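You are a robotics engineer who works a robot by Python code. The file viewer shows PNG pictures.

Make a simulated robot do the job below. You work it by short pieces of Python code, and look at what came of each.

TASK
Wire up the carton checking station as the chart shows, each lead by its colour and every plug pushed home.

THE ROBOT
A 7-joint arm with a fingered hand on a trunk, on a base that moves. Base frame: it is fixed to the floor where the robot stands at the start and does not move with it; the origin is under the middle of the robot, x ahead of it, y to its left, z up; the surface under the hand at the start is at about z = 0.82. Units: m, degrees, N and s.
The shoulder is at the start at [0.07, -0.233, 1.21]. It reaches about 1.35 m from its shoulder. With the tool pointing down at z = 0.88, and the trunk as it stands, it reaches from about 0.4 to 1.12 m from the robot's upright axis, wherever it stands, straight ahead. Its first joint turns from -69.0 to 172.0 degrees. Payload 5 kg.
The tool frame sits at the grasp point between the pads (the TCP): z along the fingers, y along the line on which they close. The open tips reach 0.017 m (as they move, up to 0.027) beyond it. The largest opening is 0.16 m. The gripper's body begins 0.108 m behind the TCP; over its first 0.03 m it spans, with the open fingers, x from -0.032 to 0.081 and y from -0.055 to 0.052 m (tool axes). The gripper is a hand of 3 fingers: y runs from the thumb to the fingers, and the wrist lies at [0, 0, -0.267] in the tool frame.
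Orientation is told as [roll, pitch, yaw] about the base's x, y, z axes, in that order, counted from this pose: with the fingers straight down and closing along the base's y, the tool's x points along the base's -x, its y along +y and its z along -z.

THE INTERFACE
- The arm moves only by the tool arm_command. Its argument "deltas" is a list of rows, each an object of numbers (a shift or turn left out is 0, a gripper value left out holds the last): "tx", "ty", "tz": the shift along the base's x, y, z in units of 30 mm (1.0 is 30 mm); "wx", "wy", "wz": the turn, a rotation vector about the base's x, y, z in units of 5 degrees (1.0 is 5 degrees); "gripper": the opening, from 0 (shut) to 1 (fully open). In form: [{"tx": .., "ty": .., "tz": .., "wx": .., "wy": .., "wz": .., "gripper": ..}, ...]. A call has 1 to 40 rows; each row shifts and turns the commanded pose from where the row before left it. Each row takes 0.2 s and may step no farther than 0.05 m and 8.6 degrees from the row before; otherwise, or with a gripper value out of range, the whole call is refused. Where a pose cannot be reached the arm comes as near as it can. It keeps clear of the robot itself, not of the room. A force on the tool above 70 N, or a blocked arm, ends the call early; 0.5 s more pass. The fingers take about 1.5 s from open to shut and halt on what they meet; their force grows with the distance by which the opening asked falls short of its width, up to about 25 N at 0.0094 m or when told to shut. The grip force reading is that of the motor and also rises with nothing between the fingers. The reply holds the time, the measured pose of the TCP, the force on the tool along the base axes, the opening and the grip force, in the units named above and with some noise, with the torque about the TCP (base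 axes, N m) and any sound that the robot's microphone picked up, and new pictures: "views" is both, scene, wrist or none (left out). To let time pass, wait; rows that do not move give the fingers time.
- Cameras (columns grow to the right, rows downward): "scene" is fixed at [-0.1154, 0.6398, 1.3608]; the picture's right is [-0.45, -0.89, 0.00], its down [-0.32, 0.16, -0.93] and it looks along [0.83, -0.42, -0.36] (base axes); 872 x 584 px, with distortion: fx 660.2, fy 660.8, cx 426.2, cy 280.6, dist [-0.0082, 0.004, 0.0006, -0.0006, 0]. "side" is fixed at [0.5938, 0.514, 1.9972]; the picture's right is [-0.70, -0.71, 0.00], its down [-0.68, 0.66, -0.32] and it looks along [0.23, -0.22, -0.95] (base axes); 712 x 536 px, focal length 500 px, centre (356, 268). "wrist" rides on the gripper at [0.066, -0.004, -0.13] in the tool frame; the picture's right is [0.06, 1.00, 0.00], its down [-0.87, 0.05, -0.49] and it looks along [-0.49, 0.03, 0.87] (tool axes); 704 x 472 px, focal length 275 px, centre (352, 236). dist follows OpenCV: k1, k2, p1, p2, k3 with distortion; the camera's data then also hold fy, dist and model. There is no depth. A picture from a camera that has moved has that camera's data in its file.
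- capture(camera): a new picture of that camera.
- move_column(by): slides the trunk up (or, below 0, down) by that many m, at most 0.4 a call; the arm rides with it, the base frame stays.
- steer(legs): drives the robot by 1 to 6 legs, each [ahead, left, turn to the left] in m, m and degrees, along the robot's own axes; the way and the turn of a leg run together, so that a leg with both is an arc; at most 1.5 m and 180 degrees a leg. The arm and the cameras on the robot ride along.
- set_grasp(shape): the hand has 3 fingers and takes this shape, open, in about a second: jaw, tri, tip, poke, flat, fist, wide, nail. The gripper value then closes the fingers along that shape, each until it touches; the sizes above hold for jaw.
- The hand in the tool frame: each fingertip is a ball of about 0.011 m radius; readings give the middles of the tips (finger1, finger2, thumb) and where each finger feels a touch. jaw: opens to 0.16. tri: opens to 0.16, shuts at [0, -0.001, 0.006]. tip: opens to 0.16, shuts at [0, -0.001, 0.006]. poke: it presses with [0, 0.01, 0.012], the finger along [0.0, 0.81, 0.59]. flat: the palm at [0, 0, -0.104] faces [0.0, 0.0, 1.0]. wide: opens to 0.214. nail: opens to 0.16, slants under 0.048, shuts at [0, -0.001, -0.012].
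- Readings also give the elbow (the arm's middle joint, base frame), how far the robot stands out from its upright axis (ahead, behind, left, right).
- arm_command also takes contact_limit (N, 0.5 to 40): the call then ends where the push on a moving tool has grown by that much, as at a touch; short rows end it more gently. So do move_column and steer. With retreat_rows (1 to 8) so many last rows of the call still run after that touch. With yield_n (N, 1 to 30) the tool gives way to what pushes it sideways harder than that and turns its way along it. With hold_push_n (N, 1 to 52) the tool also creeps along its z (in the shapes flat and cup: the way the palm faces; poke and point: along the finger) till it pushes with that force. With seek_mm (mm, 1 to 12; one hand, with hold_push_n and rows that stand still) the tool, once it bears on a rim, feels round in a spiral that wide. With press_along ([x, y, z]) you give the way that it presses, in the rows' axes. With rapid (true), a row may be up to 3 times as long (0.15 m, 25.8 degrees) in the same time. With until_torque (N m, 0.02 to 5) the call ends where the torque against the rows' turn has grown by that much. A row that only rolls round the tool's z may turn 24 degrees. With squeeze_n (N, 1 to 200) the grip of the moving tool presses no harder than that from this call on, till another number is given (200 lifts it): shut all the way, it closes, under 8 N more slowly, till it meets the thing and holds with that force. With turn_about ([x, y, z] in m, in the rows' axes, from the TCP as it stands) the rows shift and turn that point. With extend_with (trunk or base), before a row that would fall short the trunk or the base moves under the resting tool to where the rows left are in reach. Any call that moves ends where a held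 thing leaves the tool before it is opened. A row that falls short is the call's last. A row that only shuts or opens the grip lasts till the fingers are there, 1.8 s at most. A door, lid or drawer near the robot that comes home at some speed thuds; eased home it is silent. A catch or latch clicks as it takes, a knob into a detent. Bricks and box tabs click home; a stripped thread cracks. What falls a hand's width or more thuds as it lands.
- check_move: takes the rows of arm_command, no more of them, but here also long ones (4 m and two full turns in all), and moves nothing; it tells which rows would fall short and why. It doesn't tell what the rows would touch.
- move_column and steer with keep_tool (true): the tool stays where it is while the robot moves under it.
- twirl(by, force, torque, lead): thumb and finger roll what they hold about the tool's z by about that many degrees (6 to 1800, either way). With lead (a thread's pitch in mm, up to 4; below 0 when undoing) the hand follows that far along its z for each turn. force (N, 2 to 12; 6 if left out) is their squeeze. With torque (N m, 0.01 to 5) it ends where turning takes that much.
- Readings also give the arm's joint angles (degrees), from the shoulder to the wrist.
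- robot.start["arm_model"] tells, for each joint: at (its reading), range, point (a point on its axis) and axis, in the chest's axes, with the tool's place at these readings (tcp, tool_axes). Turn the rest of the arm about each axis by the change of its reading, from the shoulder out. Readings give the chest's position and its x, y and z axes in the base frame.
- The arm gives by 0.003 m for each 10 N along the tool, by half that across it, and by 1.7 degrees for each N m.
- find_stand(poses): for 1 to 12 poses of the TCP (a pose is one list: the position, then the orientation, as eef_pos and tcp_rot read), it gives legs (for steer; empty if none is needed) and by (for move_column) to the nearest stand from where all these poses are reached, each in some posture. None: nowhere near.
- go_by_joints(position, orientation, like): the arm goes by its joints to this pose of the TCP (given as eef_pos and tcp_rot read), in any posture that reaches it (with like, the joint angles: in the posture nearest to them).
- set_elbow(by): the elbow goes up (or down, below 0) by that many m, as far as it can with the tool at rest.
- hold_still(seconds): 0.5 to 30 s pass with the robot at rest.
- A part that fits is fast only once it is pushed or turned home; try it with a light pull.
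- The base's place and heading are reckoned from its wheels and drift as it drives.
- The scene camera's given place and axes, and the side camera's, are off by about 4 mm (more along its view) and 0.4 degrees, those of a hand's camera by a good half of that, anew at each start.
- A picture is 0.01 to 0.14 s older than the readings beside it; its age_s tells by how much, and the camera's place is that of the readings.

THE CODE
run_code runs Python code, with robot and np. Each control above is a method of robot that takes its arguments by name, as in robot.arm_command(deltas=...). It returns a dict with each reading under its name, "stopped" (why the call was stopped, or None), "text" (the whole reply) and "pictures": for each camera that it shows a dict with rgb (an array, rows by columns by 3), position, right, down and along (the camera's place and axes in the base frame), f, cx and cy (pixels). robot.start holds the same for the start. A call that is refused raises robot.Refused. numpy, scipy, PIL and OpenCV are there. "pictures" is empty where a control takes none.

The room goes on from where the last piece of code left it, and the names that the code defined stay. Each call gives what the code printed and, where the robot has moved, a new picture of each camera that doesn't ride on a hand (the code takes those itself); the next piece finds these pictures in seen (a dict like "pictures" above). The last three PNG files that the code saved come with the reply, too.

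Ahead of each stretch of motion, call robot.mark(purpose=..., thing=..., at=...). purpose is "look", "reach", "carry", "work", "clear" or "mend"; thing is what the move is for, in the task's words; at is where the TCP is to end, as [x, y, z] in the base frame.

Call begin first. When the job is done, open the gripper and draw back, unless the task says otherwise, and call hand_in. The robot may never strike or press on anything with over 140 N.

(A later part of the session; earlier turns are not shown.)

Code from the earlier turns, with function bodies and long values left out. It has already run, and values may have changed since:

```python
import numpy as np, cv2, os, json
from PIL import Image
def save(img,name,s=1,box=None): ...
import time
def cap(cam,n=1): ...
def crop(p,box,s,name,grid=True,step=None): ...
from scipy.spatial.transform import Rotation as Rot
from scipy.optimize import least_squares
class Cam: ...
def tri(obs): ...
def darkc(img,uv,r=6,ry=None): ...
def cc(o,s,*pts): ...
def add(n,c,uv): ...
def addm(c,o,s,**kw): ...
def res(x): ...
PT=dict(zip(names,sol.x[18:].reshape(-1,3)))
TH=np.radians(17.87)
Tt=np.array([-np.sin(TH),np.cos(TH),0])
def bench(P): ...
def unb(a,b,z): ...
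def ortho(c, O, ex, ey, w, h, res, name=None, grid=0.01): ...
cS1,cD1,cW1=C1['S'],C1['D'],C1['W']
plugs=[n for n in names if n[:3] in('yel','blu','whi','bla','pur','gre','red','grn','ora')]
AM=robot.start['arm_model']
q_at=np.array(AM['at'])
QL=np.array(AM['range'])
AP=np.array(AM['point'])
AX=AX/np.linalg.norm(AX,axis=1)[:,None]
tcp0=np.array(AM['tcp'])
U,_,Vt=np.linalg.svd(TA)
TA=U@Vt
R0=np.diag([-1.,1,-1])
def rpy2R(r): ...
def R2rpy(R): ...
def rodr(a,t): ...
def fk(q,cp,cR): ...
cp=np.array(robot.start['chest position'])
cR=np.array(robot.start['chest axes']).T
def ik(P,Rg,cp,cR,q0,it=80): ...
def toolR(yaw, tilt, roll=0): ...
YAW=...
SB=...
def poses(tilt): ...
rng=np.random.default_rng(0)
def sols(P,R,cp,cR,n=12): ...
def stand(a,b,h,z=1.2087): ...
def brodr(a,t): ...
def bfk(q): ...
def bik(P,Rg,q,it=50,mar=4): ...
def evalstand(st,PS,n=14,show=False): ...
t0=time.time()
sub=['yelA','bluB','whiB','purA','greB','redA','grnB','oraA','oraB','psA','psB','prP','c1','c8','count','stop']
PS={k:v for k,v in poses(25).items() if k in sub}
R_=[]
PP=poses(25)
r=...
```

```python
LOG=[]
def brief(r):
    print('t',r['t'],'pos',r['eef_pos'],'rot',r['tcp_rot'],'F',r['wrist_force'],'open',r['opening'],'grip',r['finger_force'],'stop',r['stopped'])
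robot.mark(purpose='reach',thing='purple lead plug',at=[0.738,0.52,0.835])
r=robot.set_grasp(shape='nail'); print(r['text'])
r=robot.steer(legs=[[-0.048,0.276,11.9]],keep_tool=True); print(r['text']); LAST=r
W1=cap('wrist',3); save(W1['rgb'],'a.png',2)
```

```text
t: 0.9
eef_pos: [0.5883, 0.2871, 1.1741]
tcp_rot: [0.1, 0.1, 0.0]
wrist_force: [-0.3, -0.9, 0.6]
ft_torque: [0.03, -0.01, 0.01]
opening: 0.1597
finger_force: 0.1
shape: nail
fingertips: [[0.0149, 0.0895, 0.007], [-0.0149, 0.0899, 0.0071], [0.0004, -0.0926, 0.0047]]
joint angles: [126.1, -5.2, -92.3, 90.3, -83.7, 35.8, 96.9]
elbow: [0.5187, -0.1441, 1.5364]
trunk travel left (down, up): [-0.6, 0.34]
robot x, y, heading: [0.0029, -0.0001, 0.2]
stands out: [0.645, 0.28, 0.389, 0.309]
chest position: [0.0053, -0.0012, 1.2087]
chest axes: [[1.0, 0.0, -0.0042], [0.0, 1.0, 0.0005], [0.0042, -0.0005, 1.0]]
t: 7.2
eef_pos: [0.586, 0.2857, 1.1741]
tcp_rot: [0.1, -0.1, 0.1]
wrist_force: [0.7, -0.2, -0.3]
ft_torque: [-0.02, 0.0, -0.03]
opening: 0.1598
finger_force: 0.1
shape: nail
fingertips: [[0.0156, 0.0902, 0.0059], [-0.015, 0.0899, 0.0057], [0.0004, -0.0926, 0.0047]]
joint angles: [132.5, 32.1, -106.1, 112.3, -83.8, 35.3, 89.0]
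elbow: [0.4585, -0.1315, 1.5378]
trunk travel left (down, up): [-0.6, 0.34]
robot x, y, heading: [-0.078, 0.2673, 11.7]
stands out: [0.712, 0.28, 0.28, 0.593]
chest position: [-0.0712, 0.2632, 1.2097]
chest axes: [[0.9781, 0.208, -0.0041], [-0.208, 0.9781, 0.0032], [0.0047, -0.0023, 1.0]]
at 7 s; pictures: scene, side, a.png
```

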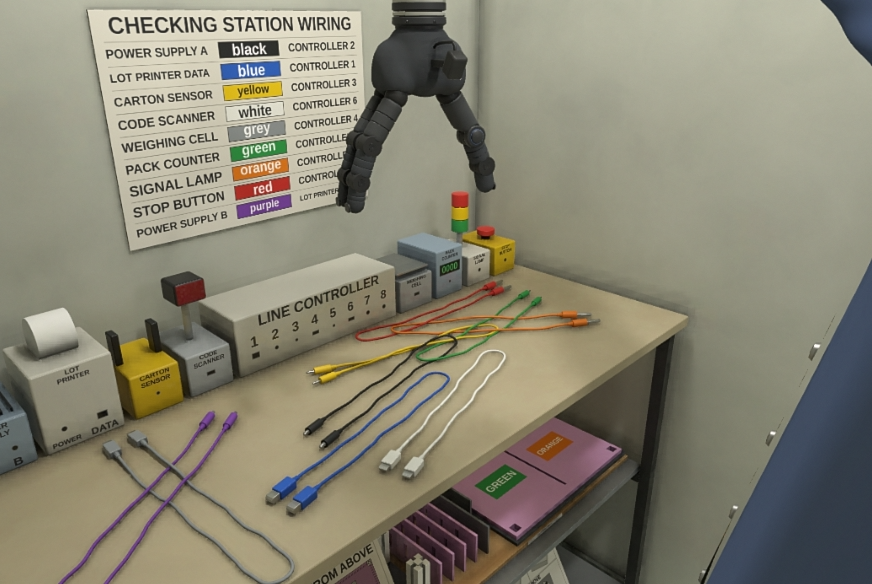

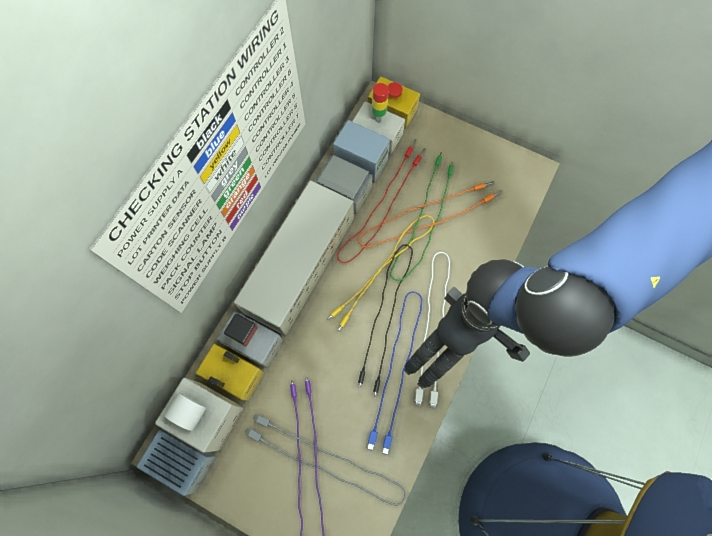

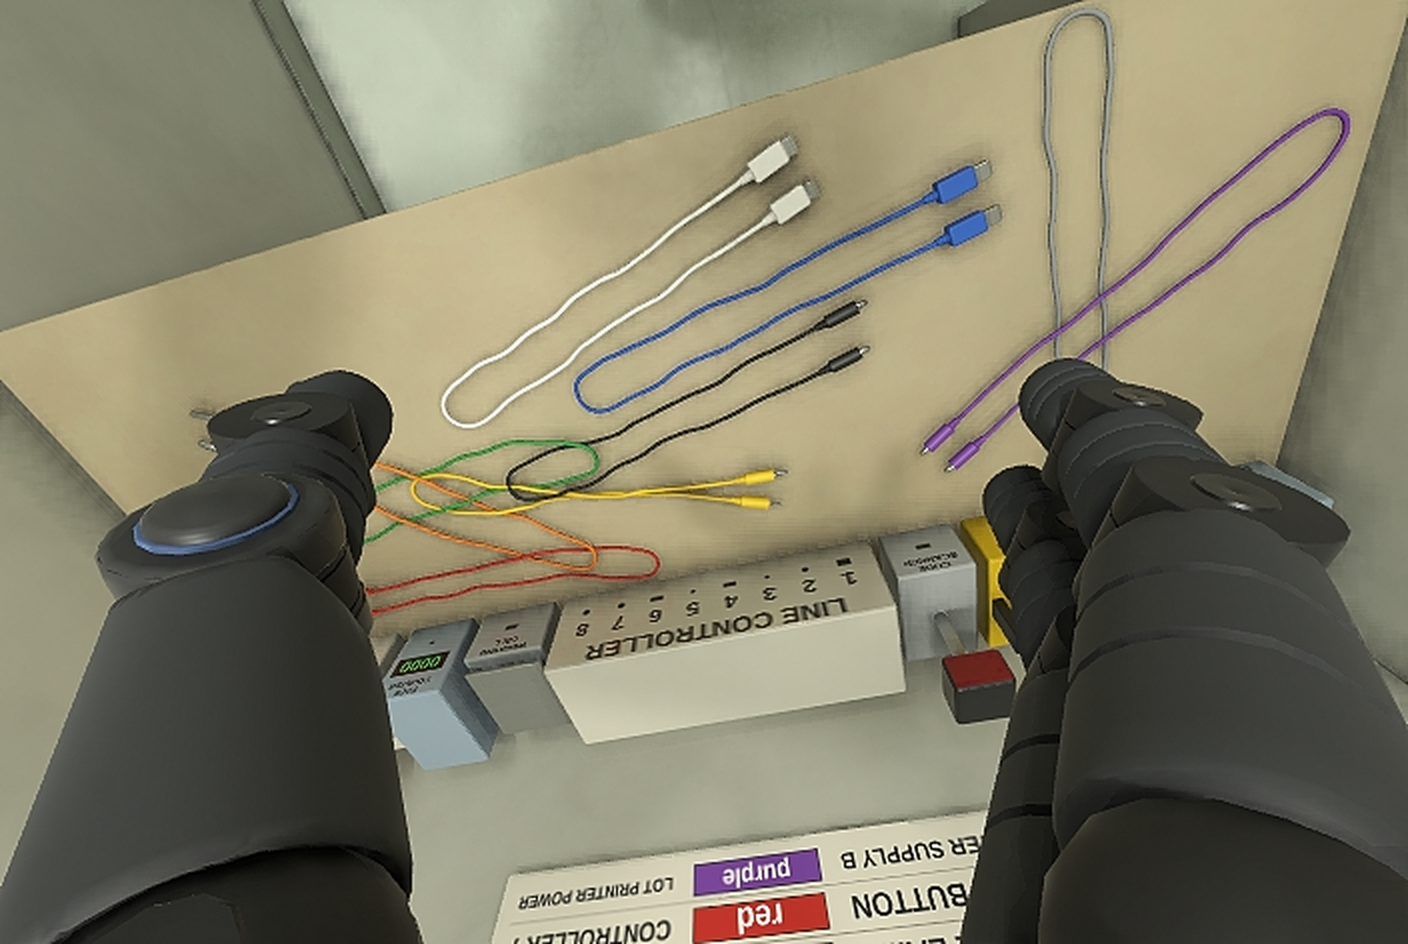

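```python
WOBS=[]   # wrist views for calibration
def pose(r=None):
    r=r or LAST
    return np.array(r['eef_pos'],float),rpy2R(r['tcp_rot'])
CMD=[*pose(),1.0]
def mkpath(P0,R0_,wps,v=0.03,w=6.5,blend=0.03,ramp=2):
    # wps: list of (P,R); rounded corners, even pace, soft start and end
    Ps=[np.array(P0)]+[np.array(x[0],float) for x in wps]; Rs=[R0_]+[x[1] for x in wps]
    L=[max(np.linalg.norm(Ps[i+1]-Ps[i])/v,np.degrees(Rot.from_matrix(Rs[i+1]@Rs[i].T).magnitude())/w,1e-6) for i in range(len(wps))]
    S=np.r_[0,np.cumsum(L)]
    def at(s):
        i=min(max(np.searchsorted(S,s,side='right')-1,0),len(L)-1); f=(s-S[i])/L[i]
        return Ps[i]+f*(Ps[i+1]-Ps[i]), Rot.from_rotvec(f*Rot.from_matrix(Rs[i+1]@Rs[i].T).as_rotvec()).as_matrix()@Rs[i]
    def atb(s):
        for i in range(1,len(L)):
            h=min(blend/v,L[i-1]/2,L[i]/2)
            if abs(s-S[i])<h:
                f=(s-S[i]+h)/(2*h); a=at(S[i]-h*(1-f)); b=at(S[i]+h*f)
                return a[0]+f*(b[0]-a[0]), Rot.from_rotvec(f*Rot.from_matrix(b[1]@a[1].T).as_rotvec()).as_matrix()@a[1]
        return at(s)
    n=max(1,int(np.ceil(S[-1]+(ramp if S[-1]>1 else 0))))
    sp=np.array([min(1,(k+1)/(ramp+1),(n-k)/(ramp+1)) for k in range(n)]); ss=np.cumsum(sp)/sp.sum()*S[-1]
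    return [atb(s) for s in ss]
def torows(P,R,pts,gs=None):
    rows=[]
    for k,(Pn,Rn) in enumerate(pts):
        d=(Pn-P)/0.03; wv=np.degrees(Rot.from_matrix(Rn@R.T).as_rotvec())/5
        row=dict(tx=float(d[0]),ty=float(d[1]),tz=float(d[2]),wx=float(wv[0]),wy=float(wv[1]),wz=float(wv[2]))
        if gs is not None and gs[k] is not None: row['gripper']=float(gs[k])
        rows.append(row); P,R=Pn,Rn
    return rows
def cmd(rows,quiet=False,**kw):
    global LAST
    r=robot.arm_command(deltas=rows,**kw); LAST=r; LOG.append((rows,kw,{k:v for k,v in r.items() if k!='pictures'}))
    for row in rows:
        CMD[0]=CMD[0]+0.03*np.array([row.get(k,0) for k in('tx','ty','tz')]); CMD[1]=Rot.from_rotvec(np.radians(5)*np.array([row.get(k,0) for k in('wx','wy','wz')])).as_matrix()@CMD[1]
        if 'gripper' in row: CMD[2]=row['gripper']
    P,R=pose(r)
    if not quiet:
        brief(r); print('   err mm',(bench(P-CMD[0])*1000).round(1),'deg',np.degrees(Rot.from_matrix(R@CMD[1].T).as_rotvec()).round(1),'q',r['joint angles'],'elb',bench(np.array(r['elbow'])).round(2))
    return r
def go(wps,g=None,gspan=(0,1),check=False,v=0.03,w=6.5,blend=0.03,ramp=2,rebase=True,**kw):
    if rebase: CMD[0],CMD[1]=pose()
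    pts=mkpath(CMD[0],CMD[1],wps,v,w,blend,ramp); n=len(pts); gs=None
    if g is not None:
        gs=[]
        for k in range(n):
            f=np.clip(((k+1)/n-gspan[0])/(gspan[1]-gspan[0]),0,1); gs.append(None if f<=0 else CMD[2]+f*(g/0.16-CMD[2]))
    rows=torows(CMD[0],CMD[1],pts,gs)
    if check:
        r=robot.check_move(deltas=rows); print(n,'rows;',r['text']); return r
    return cmd(rows,**kw)
def wshot(n=3,tag=None):
    p=cap('wrist',n); p['r']={k:v for k,v in LAST.items() if k!='pictures'}; p['tag']=tag; WOBS.append(p); return p
W1['r']={k:v for k,v in LAST.items() if k!='pictures'}; W1['tag']='after steer'; WOBS.append(W1)
Rg=toolR(YAW['purB'],20)
Ph=PT['purB']+[0,0,0.065]-0.01*unb(np.cos(np.radians(-52)),np.sin(np.radians(-52)),0)
go([(Ph,Rg)],g=0.03,check=True)
```

```text
16 rows; every row is in reach
fingertips at the last pose, as now bent (base frame): [[0.769, 0.607, 0.888], [0.793, 0.591, 0.898], [0.678, 0.448, 0.894]]
at 7 s; pictures: scene, side
```

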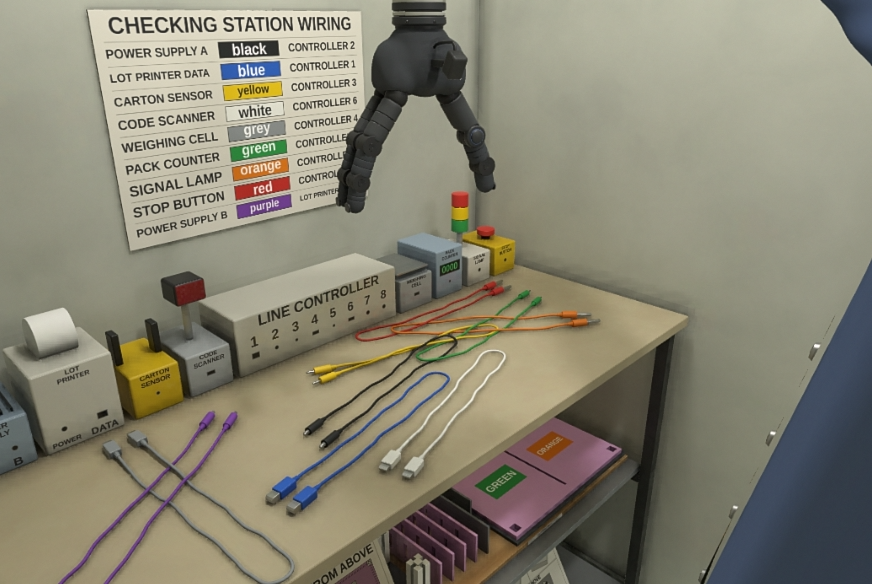

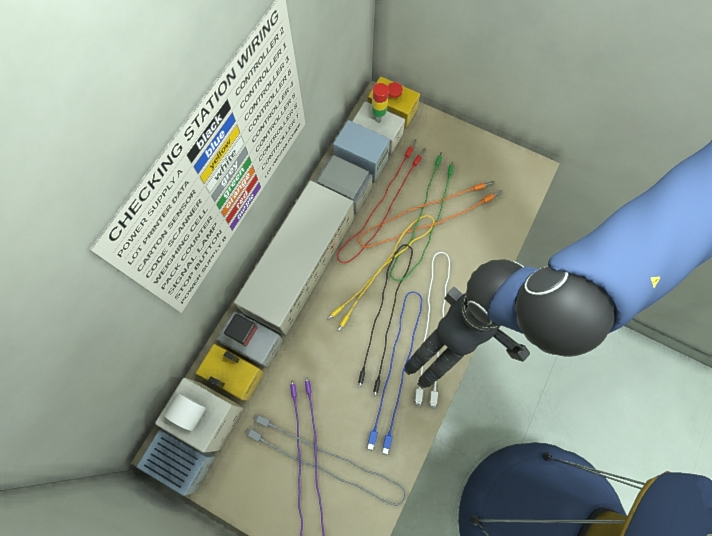

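```python
r=go([(Ph,Rg)],g=0.03,gspan=(0,0.75)); print(r['text'])
W=wshot(3,'hover purB'); save(W['rgb'],'a.png',2)
S=cap('scene',3); crop(S,(60,170,330,450),4,'b.png')
```

```text
t 11.4 pos [0.7293, 0.5256, 0.8983] rot [0.0, -20.2, -33.9] F [0.1, 0.6, -0.6] open 0.0291 grip 0.0 stop None
   err mm [-0.5  0.1  1.4] deg [-0.1 -0.2  0.2] q [114.7, -2.8, -123.9, 85.7, -70.9, 12.1, 130.2] elb [0.57 0.05 1.42]
t: 11.4
eef_pos: [0.7293, 0.5256, 0.8983]
tcp_rot: [0.0, -20.2, -33.9]
wrist_force: [0.1, 0.6, -0.6]
ft_torque: [0.01, 0.06, -0.01]
opening: 0.0291
finger_force: 0.0
shape: nail
fingertips: [[0.0147, 0.0247, -0.0122], [-0.0152, 0.0254, -0.0129], [-0.0001, -0.0271, -0.0137]]
joint angles: [114.7, -2.8, -123.9, 85.7, -70.9, 12.1, 130.2]
elbow: [0.5324, 0.2192, 1.423]
joints allow a turn about the tool's z of: [40.0, -310.0]
trunk travel left (down, up): [-0.6, 0.34]
robot x, y, heading: [-0.078, 0.2672, 11.7]
stands out: [0.911, 0.28, 0.28, 0.311]
chest position: [-0.0711, 0.2668, 1.2087]
chest axes: [[0.9781, 0.208, -0.0051], [-0.208, 0.9781, 0.0011], [0.0052, 0.0, 1.0]]
at 11 s; pictures: scene, side, a.png, b.png
```

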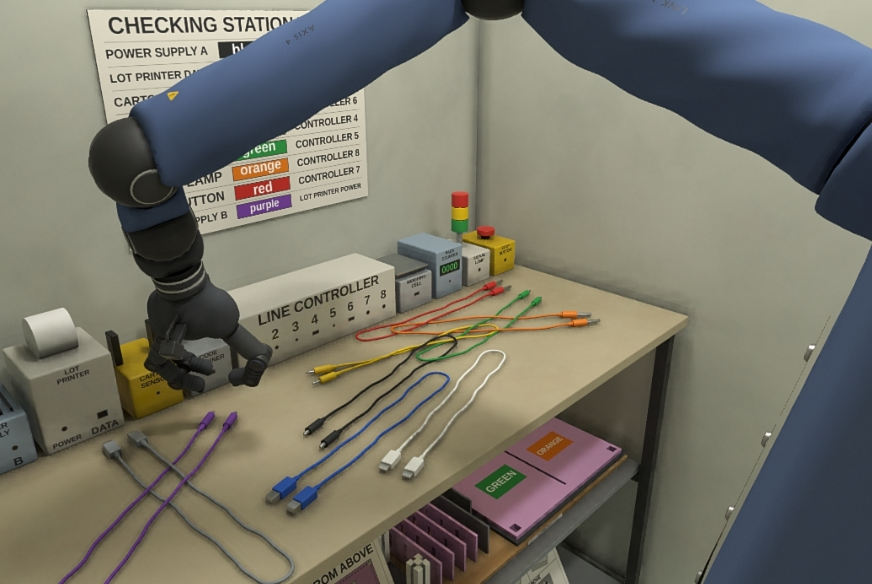

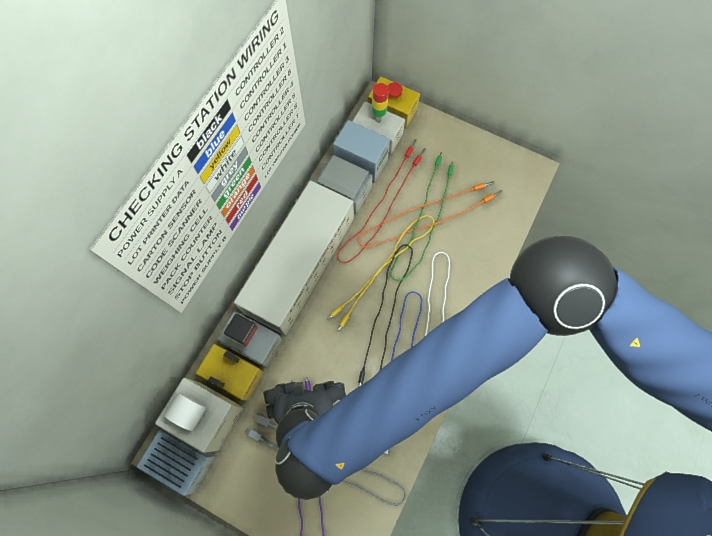

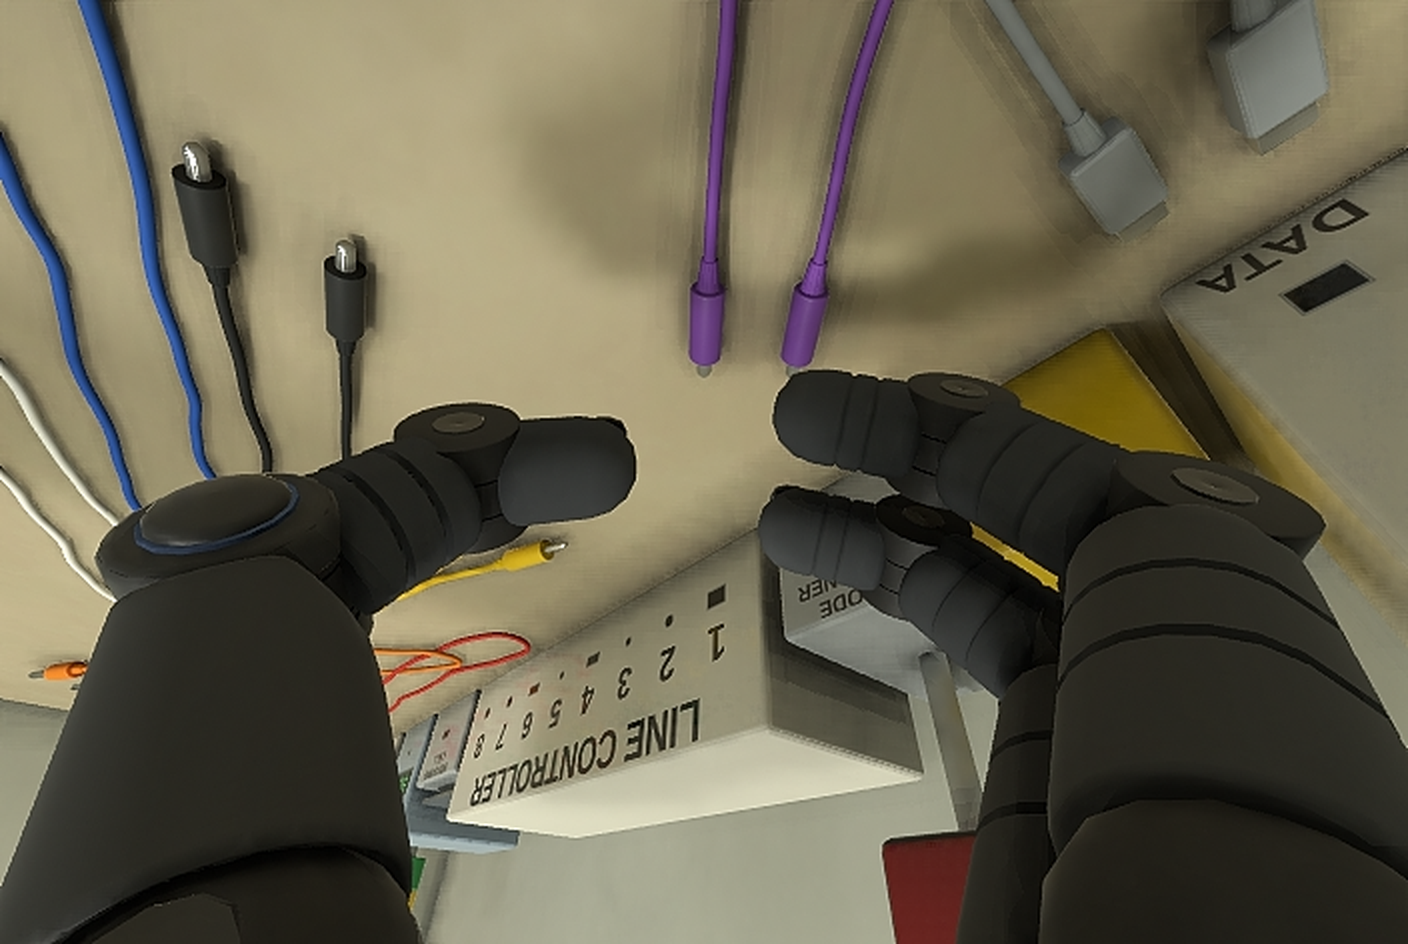

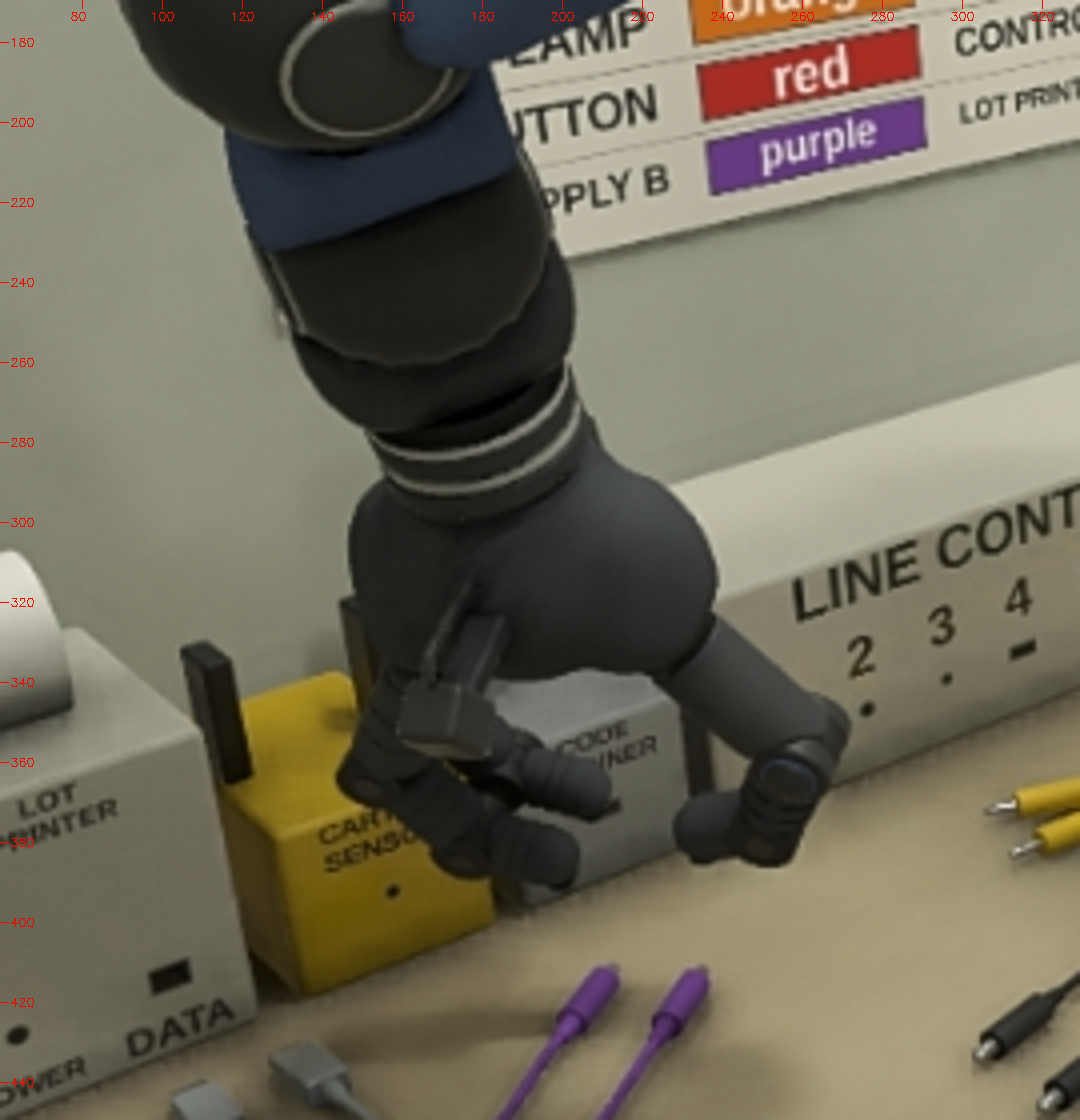

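```python
def toolcam(p):
    P,R=pose(p['r']); c=Cam(p); t=c.copy(); t.p=R.T@(c.p-P); t.R=R.T@c.R; return t
for p in WOBS: 
    t=toolcam(p); print(t.p.round(4),t.R.T.round(4).tolist())
t=toolcam(W); ex=np.array([1.,0,0])
for nm,uv,x in [('thumb DIP',(457/2,423/2),0.012),('thumb PIP',(215/2,510/2),0.016),('f1 DIP',(962/2,388/2),0.027),('f1 PIP',(1213/2,485/2),0.029),('f2 DIP',(922/2,515/2),-0.003)]:
    print(nm,t.onplane(uv,[x,0,0],ex).round(4))
t1=toolcam(W1)
for nm,uv,x in [('thumb DIP',(281/2,414/2),0.012),('thumb PIP',(215/2,510/2),0.016),('f1 DIP',(1138/2,398/2),0.027),('f1 PIP',(1232/2,492/2),0.029)]:
    print('open',nm,t1.onplane(uv,[x,0,0],ex).round(4))
a=crop(W,(180,110,540,330),4,None,False)
for ft in W['r']['fingertips']:
    uv=t.proj(np.array(ft)); d=np.linalg.norm(np.array(ft)-t.p); cv2.circle(a,(int((uv[0]-180)*4),int((uv[1]-110)*4)),int(0.011/d*t.f*4),(0,255,0),1)
cW_=Cam(W)
for n in ['purA','purB','yelA','c1','c2','c3','c4']:
    uv=cW_.proj(PT[n]); cv2.circle(a,(int((uv[0]-180)*4),int((uv[1]-110)*4)),3,(255,0,0),1)
Image.fromarray(a).save('a.png')
```

```text
[ 0.0655 -0.0059 -0.1306] [[0.0599, 0.9982, -0.0013], [-0.8693, 0.0515, -0.4916], [-0.4906, 0.0306, 0.8708]]
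[ 0.0644 -0.0039 -0.1295] [[0.0636, 0.998, 0.0015], [-0.8715, 0.0563, -0.4871], [-0.4862, 0.0296, 0.8733]]
thumb DIP [ 0.012  -0.0548 -0.0196]
thumb PIP [ 0.016  -0.0726 -0.0622]
f1 DIP [ 0.027   0.0528 -0.0196]
f1 PIP [ 0.029   0.0716 -0.0612]
f2 DIP [-0.003   0.0509 -0.023 ]
open thumb DIP [ 0.012  -0.0952 -0.0196]
open thumb PIP [ 0.016  -0.0758 -0.062 ]
open f1 DIP [ 0.027   0.0899 -0.0202]
open f1 PIP [ 0.029   0.072  -0.0638]
at 11 s; pictures: a.png
```

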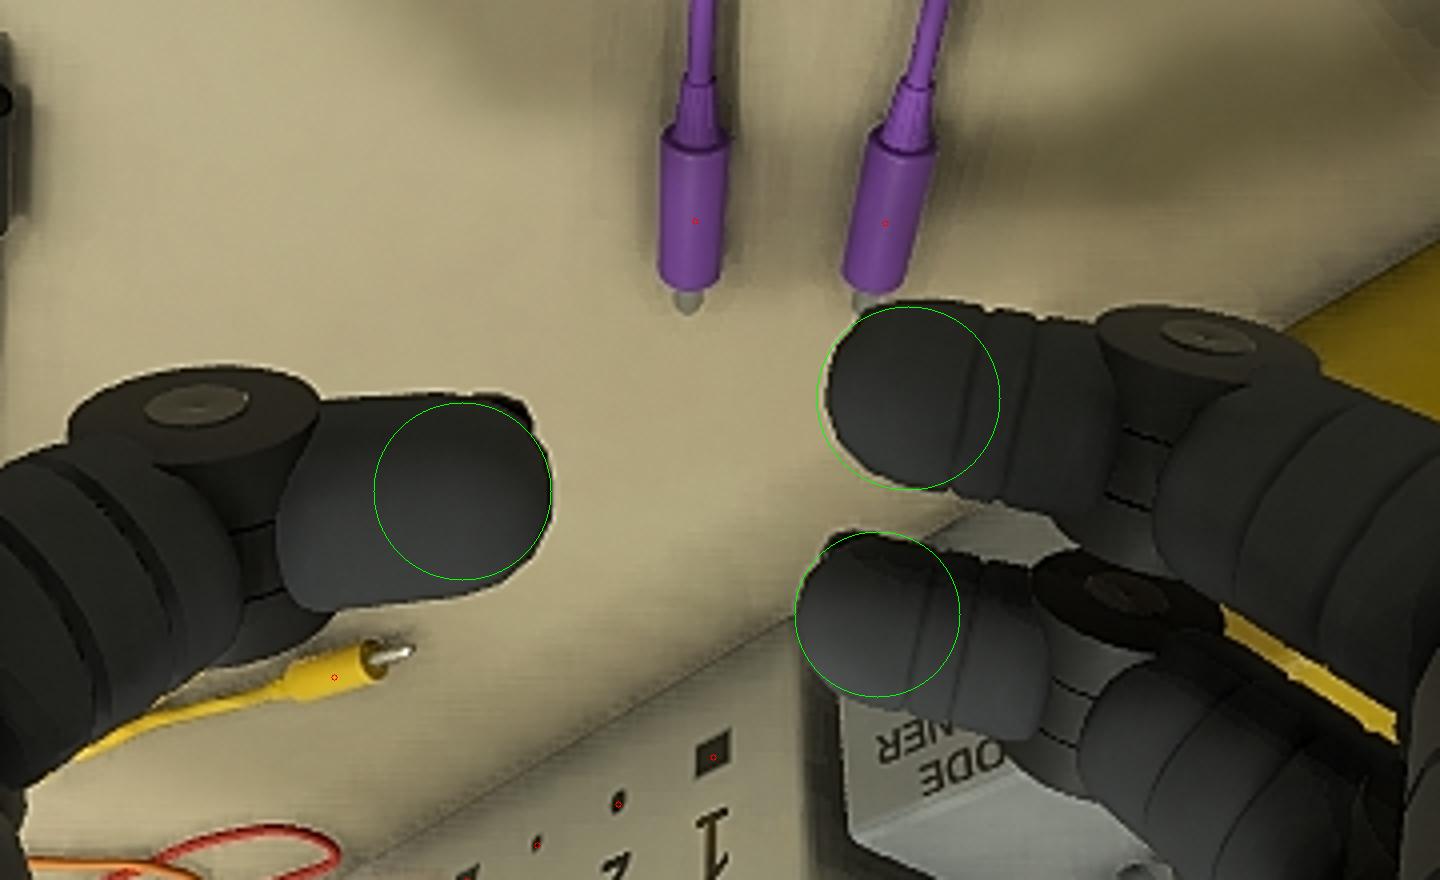

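```python
from scipy.ndimage import map_coordinates, gaussian_filter
# plug frame: origin at the body's front face centre, x forward, y left, z up. sizes in m
DIM=dict(pur=dict(k='r',L=.027,w=.012,pl=.008,pw=.0055,bl=.012,b0=.007,b1=.005),
         bla=dict(k='r',L=.027,w=.012,pl=.008,pw=.0055,bl=.012,b0=.007,b1=.005),
         yel=dict(k='r',L=.027,w=.013,pl=.013,pw=.0035,bl=.012,b0=.007,b1=.005),
         grn=dict(k='r',L=.027,w=.012,pl=.011,pw=.0025,bl=.012,b0=.007,b1=.005),
         red=dict(k='r',L=.027,w=.014,pl=.026,pw=.0063,bl=.012,b0=.007,b1=.005),
         ora=dict(k='r',L=.027,w=.014,pl=.026,pw=.0063,bl=.012,b0=.007,b1=.005),
         gre=dict(k='f',L=.027,w=.016,h=.011,pl=.009,pw=.012,ph=.0045,bl=.012,b0=.007,b1=.005),
         whi=dict(k='f',L=.027,w=.016,h=.011,pl=.008,pw=.012,ph=.0045,bl=.012,b0=.007,b1=.005),
         blu=dict(k='f',L=.027,w=.017,h=.013,pl=.011,pw=.012,ph=.008,bl=.012,b0=.007,b1=.005))
_an=np.linspace(0,2*np.pi,48,endpoint=False)
def ring(x,d): return np.c_[np.full(48,x),d/2*np.cos(_an),d/2*np.sin(_an)]
def boxp(x0,x1,w,h): return np.array([[x,y*w/2,z*h/2] for x in(x0,x1) for y in(-1,1) for z in(-1,1)])
def parts(D):
    if D['k']=='r':
        r=D['pw']/2; tl=D.get('tl',r)
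        pin=np.vstack([ring(0,D['pw'])]+[ring(D['pl']-tl+tl*np.sin(a),D['pw']*np.cos(a)+1e-5) for a in np.radians([0,25,50,70,90])])
        body=np.vstack([ring(0,D['w']),ring(-D['L'],D['w'])])
    else:
        pin=boxp(0,D['pl'],D['pw'],D['ph']); body=boxp(0,-D['L'],D['w'],D['h'])
    return [body,pin,np.vstack([ring(-D['L'],D['b0']),ring(-D['L']-D['bl'],D['b1'])])]
def hulls(c,P,R,D):
    out=[]
    for pts in parts(D):
        uv=c.proj(pts@R.T+P); idx=cv2.convexHull((uv*64).astype(np.float32),returnPoints=False).ravel(); out.append((idx,uv))
    return out
def inside(poly,q,m=0): 
    pl=poly.astype(np.float32); return np.array([cv2.pointPolygonTest(pl,(float(x),float(y)),True)>-m for x,y in q])
def edgepts(c,P,R,D,rng_=2.5,mask=None,step=1.2,use=(0,1,2)):
    img=getattr(c,'sm',None)
    if img is None: img=c.sm=gaussian_filter(c.rgb.astype(np.float32),(0.5,0.5,0))
    H=hulls(c,P,R,D); out=[]
    for k,(idx,uv) in enumerate(H):
        if k not in use: continue
        poly=uv[idx]; cen=poly.mean(0); nx=np.roll(idx,-1); seg=uv[nx]-poly; ln=np.linalg.norm(seg,axis=1); cs=np.r_[0,np.cumsum(ln)]
        ss=np.arange(step/2,cs[-1],step); i=np.searchsorted(cs,ss)-1; f=(ss-cs[i])/ln[i]
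        q=poly[i]+f[:,None]*seg[i]; n=np.c_[seg[i,1],-seg[i,0]]/ln[i,None]; n*=np.sign(((q-cen)*n).sum(1))[:,None]
        ok=np.ones(len(q),bool)
        for k2,(i2,u2) in enumerate(H):
            if k2!=k and (k2!=1 or k!=0): ok&=~inside(u2[i2],q,0.8)
        if k==2: ok&=~(np.linalg.norm(q-c.proj(P-R[:,0]*(D['L']+D['bl'])),axis=1)<1.0*c.f*D['b1']/np.linalg.norm(P-c.p))
        ok&=(q[:,0]>4)&(q[:,1]>4)&(q[:,0]<img.shape[1]-4)&(q[:,1]<img.shape[0]-4)
        if mask is not None: ok[ok]&=~mask[q[ok,1].astype(int),q[ok,0].astype(int)]
        ts=np.arange(-rng_-0.5,rng_+0.51,0.25)
        for j in np.where(ok)[0]:
            pp=q[j]+ts[:,None]*n[j]-0.5
            pr=np.stack([map_coordinates(img[...,ch],[pp[:,1],pp[:,0]],order=1) for ch in range(3)],1)
            g=np.linalg.norm(pr[4:]-pr[:-4],axis=1); tt=ts[2:-2]; m=np.argmax(g*np.exp(-0.5*(tt/(1.5*rng_))**2))
            if g[m]<8: continue
            lo,hi=max(m-3,0),min(m+4,len(g)); wv=np.clip(g[lo:hi]-0.6*g[m],0,None); t=(wv*tt[lo:hi]).sum()/wv.sum()
            out.append((k,idx[i[j]],nx[i[j]],f[j],*n[j],*(q[j]+t*n[j]),min(g[m]/25,1)))
    return np.array(out).reshape(-1,9)
def edgeres(c,P,R,D,E):
    r=np.zeros(len(E))
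    for k,pts in enumerate(parts(D)):
        m=E[:,0]==k
        if not m.any(): continue
        uv=c.proj(pts@R.T+P); e=E[m]; q=uv[e[:,1].astype(int)]*(1-e[:,3:4])+uv[e[:,2].astype(int)]*e[:,3:4]
        r[m]=((q-e[:,6:8])*e[:,4:6]).sum(1)*e[:,8]
    return r
def fitplug(views,P0,R0_,D,sig=(3,3,.3,0.5,1,8),dims=(),masks=None,iters=(4,3,2,1.5,1.5),use=(0,1,2)):
    # sig: prior sd, mm along plug x,y,z and degrees of roll, pitch, yaw
    sg=np.r_[np.array(sig[:3])*1e-3,np.radians(sig[3:]),[1.5e-3]*len(dims)]; x=np.zeros(len(sg)); masks=masks or [None]*len(views)
    def un(x):
        v=x*sg; D2=dict(D)
        for k,dv in zip(dims,v[6:]): D2[k]=D[k]+dv
        return P0+R0_@v[:3],R0_@Rot.from_euler('ZYX',v[3:6][::-1]).as_matrix(),D2
    for rg in iters:
        P,R,D2=un(x); Es=[edgepts(c,P,R,D2,rg,m,use=use) for c,m in zip(views,masks)]
        def f(x):
            P,R,D2=un(x); r=np.concatenate([edgeres(c,P,R,D2,E) for c,E in zip(views,Es)]); s=0.35*rg/1.5
            return np.r_[np.sign(r)*np.sqrt(np.log1p((r/s)**2))*s/0.6,x]
        so=least_squares(f,x); x=so.x
    P,R,D2=un(x); r=np.concatenate([edgeres(c,P,R,D2,E) for c,E in zip(views,Es)])
    sd=np.sqrt(np.diag(np.linalg.inv(so.jac.T@so.jac)))*sg
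    return dict(P=P,R=R,D=D2,med=np.median(np.abs(r)),n=[len(E) for E in Es],sd=np.r_[sd[:3]*1e3,np.degrees(sd[3:6])].round(2))
def overlay(c,items,cen,half=45,s=6,pts=(),gam=1):
    uv=c.proj(cen); x0,y0=int(uv[0])-half,int(uv[1])-half
    a=crop(c.rgb,(x0,y0,x0+2*half,y0+2*half),s,None,False)
    if gam!=1: a=(255*(a/255.)**gam).astype(np.uint8)
    T=lambda u:((u-[x0,y0])*s*16).astype(np.int32)
    for P,R,D in items:
        for idx,u in hulls(c,P,R,D): cv2.polylines(a,[T(u[idx])],True,(0,255,255),1,cv2.LINE_AA,4)
    for p in pts:
        u=T(c.proj(p))//16; cv2.drawMarker(a,(int(u[0]),int(u[1])),(255,0,0),cv2.MARKER_CROSS,9,1)
    return a
def yawR(y): return Rot.from_euler('z',y+np.degrees(TH),degrees=True).as_matrix()
def ypr(R): return Rot.from_matrix(yawR(0).T@R).as_euler('ZYX',degrees=True)
ZT=0.8265
def hgt(D): return D.get('h',D['w'])
PL={}
for n in plugs:
    D=DIM[n[:3]]; R=yawR(YAW[n]); P=PT[n]+R[:,0]*D['L']/2; P[2]=ZT+hgt(D)/2; PL[n]=(P,R)
cW_=Cam(W); ims=[]
for n,dims in [('purB',('L','w','pl','pw','b0','b1')),('blaA',('L','w','pl','pw','b0','b1')),('blaB',('L','w','pl','pw','b0','b1')),('greA',('L','w','h','b0','b1'))]:
    F=fitplug([cW_,cW1,cS1] if n!='greA' else [cW_,cS1],*PL[n],DIM[n[:3]],sig=(3,3,2,.5,.5,8),dims=dims)
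    print(n,bench(F['P']).round(4),ypr(F['R']).round(1),{k:round(F['D'][k]*1e3,1) for k in dims},F['med'].round(2),F['n'],F['sd'])
    ims.append(overlay(cW_,[(F['P'],F['R'],F['D'])],F['P']-F['R'][:,0]*.015,45,4))
Image.fromarray(np.hstack(ims)).save('a.png')
```

```text
purB [0.8685 0.2599 0.8323] [-50.5  -0.    0. ] {'L': np.float64(27.3), 'w': np.float64(11.8), 'pl': np.float64(9.3), 'pw': np.float64(5.7), 'b0': np.float64(6.4), 'b1': np.float64(3.8)} 0.17 [109, 48, 42] [0.28 0.09 0.29 0.5  0.47 0.24]
blaA [0.758  0.2072 0.8327] [1.056e+02 1.000e-01 0.000e+00] {'L': np.float64(27.3), 'w': np.float64(11.2), 'pl': np.float64(6.0), 'pw': np.float64(4.9), 'b0': np.float64(7.2), 'b1': np.float64(5.2)} 0.21 [92, 44, 40] [0.23 0.12 0.2  0.5  0.44 0.35]
blaB [0.7184 0.2086 0.8327] [104.8   0.    0. ] {'L': np.float64(26.5), 'w': np.float64(11.9), 'pl': np.float64(5.4), 'pw': np.float64(4.2), 'b0': np.float64(7.8), 'b1': np.float64(5.2)} 0.22 [122, 44, 41] [0.18 0.12 0.17 0.5  0.43 0.35]
greA [0.9259 0.3838 0.8304] [2.6 0.1 0. ] {'L': np.float64(25.4), 'w': np.float64(15.6), 'h': np.float64(11.3), 'b0': np.float64(7.9), 'b1': np.float64(4.1)} 0.2 [159, 55] [0.4  0.08 0.39 0.44 0.46 0.19]
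at 11 s; pictures: a.png
```

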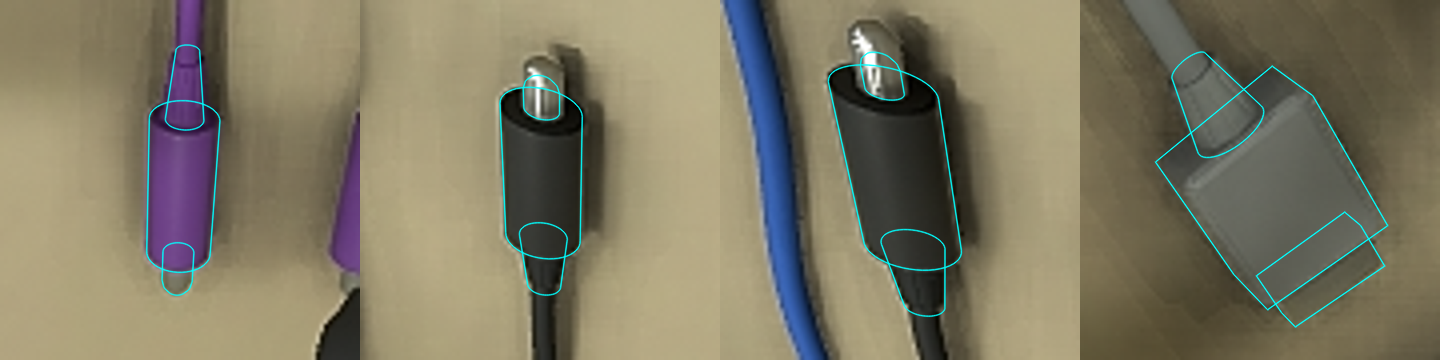

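```python
for k in ('pur','bla'): DIM[k].update(w=.0118,pl=.0095,pw=.0055,bl=.010,b0=.0072,b1=.0048)
for k in DIM: DIM[k].update(bl=.010)
F=fitplug([cW_],PL['purB'][0],yawR(-50.5),DIM['pur'],sig=(3,3,.2,.1,.1,8)); PL['purB']=(F['P'],F['R']); print(bench(F['P']),ypr(F['R']))
F=fitplug([cW_],*PL['purA'],DIM['pur'],sig=(3,3,.2,.1,.1,8),use=(0,2)); PL['purA']=(F['P'],F['R']); print(bench(F['P']),ypr(F['R']), PL['purB'][1].T@(F['P']-PL['purB'][0]))
def Rx(a): return Rot.from_euler('x',a,degrees=True).as_matrix()
def Ry(a): return Rot.from_euler('y',a,degrees=True).as_matrix()
def Rz(a): return Rot.from_euler('z',a,degrees=True).as_matrix()
def tips(o): return np.array([[0.015,0.011+o/2,0.006],[-0.015,0.011+o/2,0.006],[0,-0.012-o/2,0.005]])
def gripose(P,R,df,phi,tau,rho,o,lf,clear=0.0005):
    # front finger's ball df behind the body's front and lf to the left of the axis; lowest ball 'clear' over the bench
    Rt=R@Rx(rho)@Ry(-tau)@Rz(phi)@R0; T=tips(o)@Rt.T
    Pt=P+R@np.array([-df,lf,0])-T[1]; Pt[2]=ZT+0.011+clear-T[:,2].min()
    return Pt,Rt
Pg,Rg=gripose(*PL['purB'],0.014,10,4,-1,0.014,0.0168)
print(((tips(0.014)@Rg.T+Pg-PL['purB'][0])@PL['purB'][1]*1000).round(1))
r=robot.set_grasp(shape='jaw'); LAST=r; CMD[2]=1.0; brief(r)
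CMD[0],CMD[1]=pose()
pts=mkpath(*pose(),[(Pg+[0,0,0.025],Rg)],v=0.007,w=3.2); n=len(pts); print(n)
r=cmd(torows(*pose(),pts,[0.014/0.16]*n)); print(r['text'])
W=wshot(3,'low purB'); save(W['rgb'],'a.png',2)
S=cap('scene',3); crop(S,(90,250,310,470),5,'b.png')
```

```text
[0.86833878 0.26009905 0.83249592] [-5.04990373e+01 -1.82566698e-03  1.78097553e-04]
[0.89501324 0.28078924 0.83251003] [-5.14553728e+01 -1.81659301e-03  8.77394503e-06] [1.00255188e-03 3.37432329e-02 1.39685433e-05]
[[-43.5  11.6   5.5]
 [-14.   16.8   7.5]
 [-22.4 -22.2   8.6]]
t 12.3 pos [0.7294, 0.5256, 0.8982] rot [0.0, -20.2, -33.9] F [0.1, -0.1, 0.4] open 0.1573 grip 0.1 stop None
9
t 14.6 pos [0.7229, 0.5248, 0.8718] rot [-1.7, -3.9, -22.8] F [-0.4, 0.7, -0.4] open 0.0222 grip 5.2 stop None
   err mm [-0.1 -0.3  1.3] deg [-0.1 -0.1 -0.3] q [111.7, 2.6, -122.9, 83.0, -64.2, 22.1, 114.1] elb [ 0.58 -0.01  1.4 ]
t: 14.6
eef_pos: [0.7229, 0.5248, 0.8718]
tcp_rot: [-1.7, -3.9, -22.8]
wrist_force: [-0.4, 0.7, -0.4]
ft_torque: [0.0, -0.02, 0.02]
opening: 0.0222
finger_force: 5.2
shape: jaw
fingertips: [[0.0154, 0.0187, 0.0073], [-0.0147, 0.0192, 0.0069], [0.0, -0.0271, 0.0051]]
joint angles: [111.7, 2.6, -122.9, 83.0, -64.2, 22.1, 114.1]
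elbow: [0.5567, 0.1692, 1.3991]
joints allow a turn about the tool's z of: [60.0, -300.0]
trunk travel left (down, up): [-0.6, 0.34]
robot x, y, heading: [-0.078, 0.2672, 11.7]
stands out: [0.897, 0.28, 0.28, 0.323]
chest position: [-0.0709, 0.265, 1.2092]
chest axes: [[0.9781, 0.208, -0.0053], [-0.208, 0.9781, 0.0013], [0.0055, -0.0002, 1.0]]
at 15 s; pictures: scene, side, a.png, b.png
```

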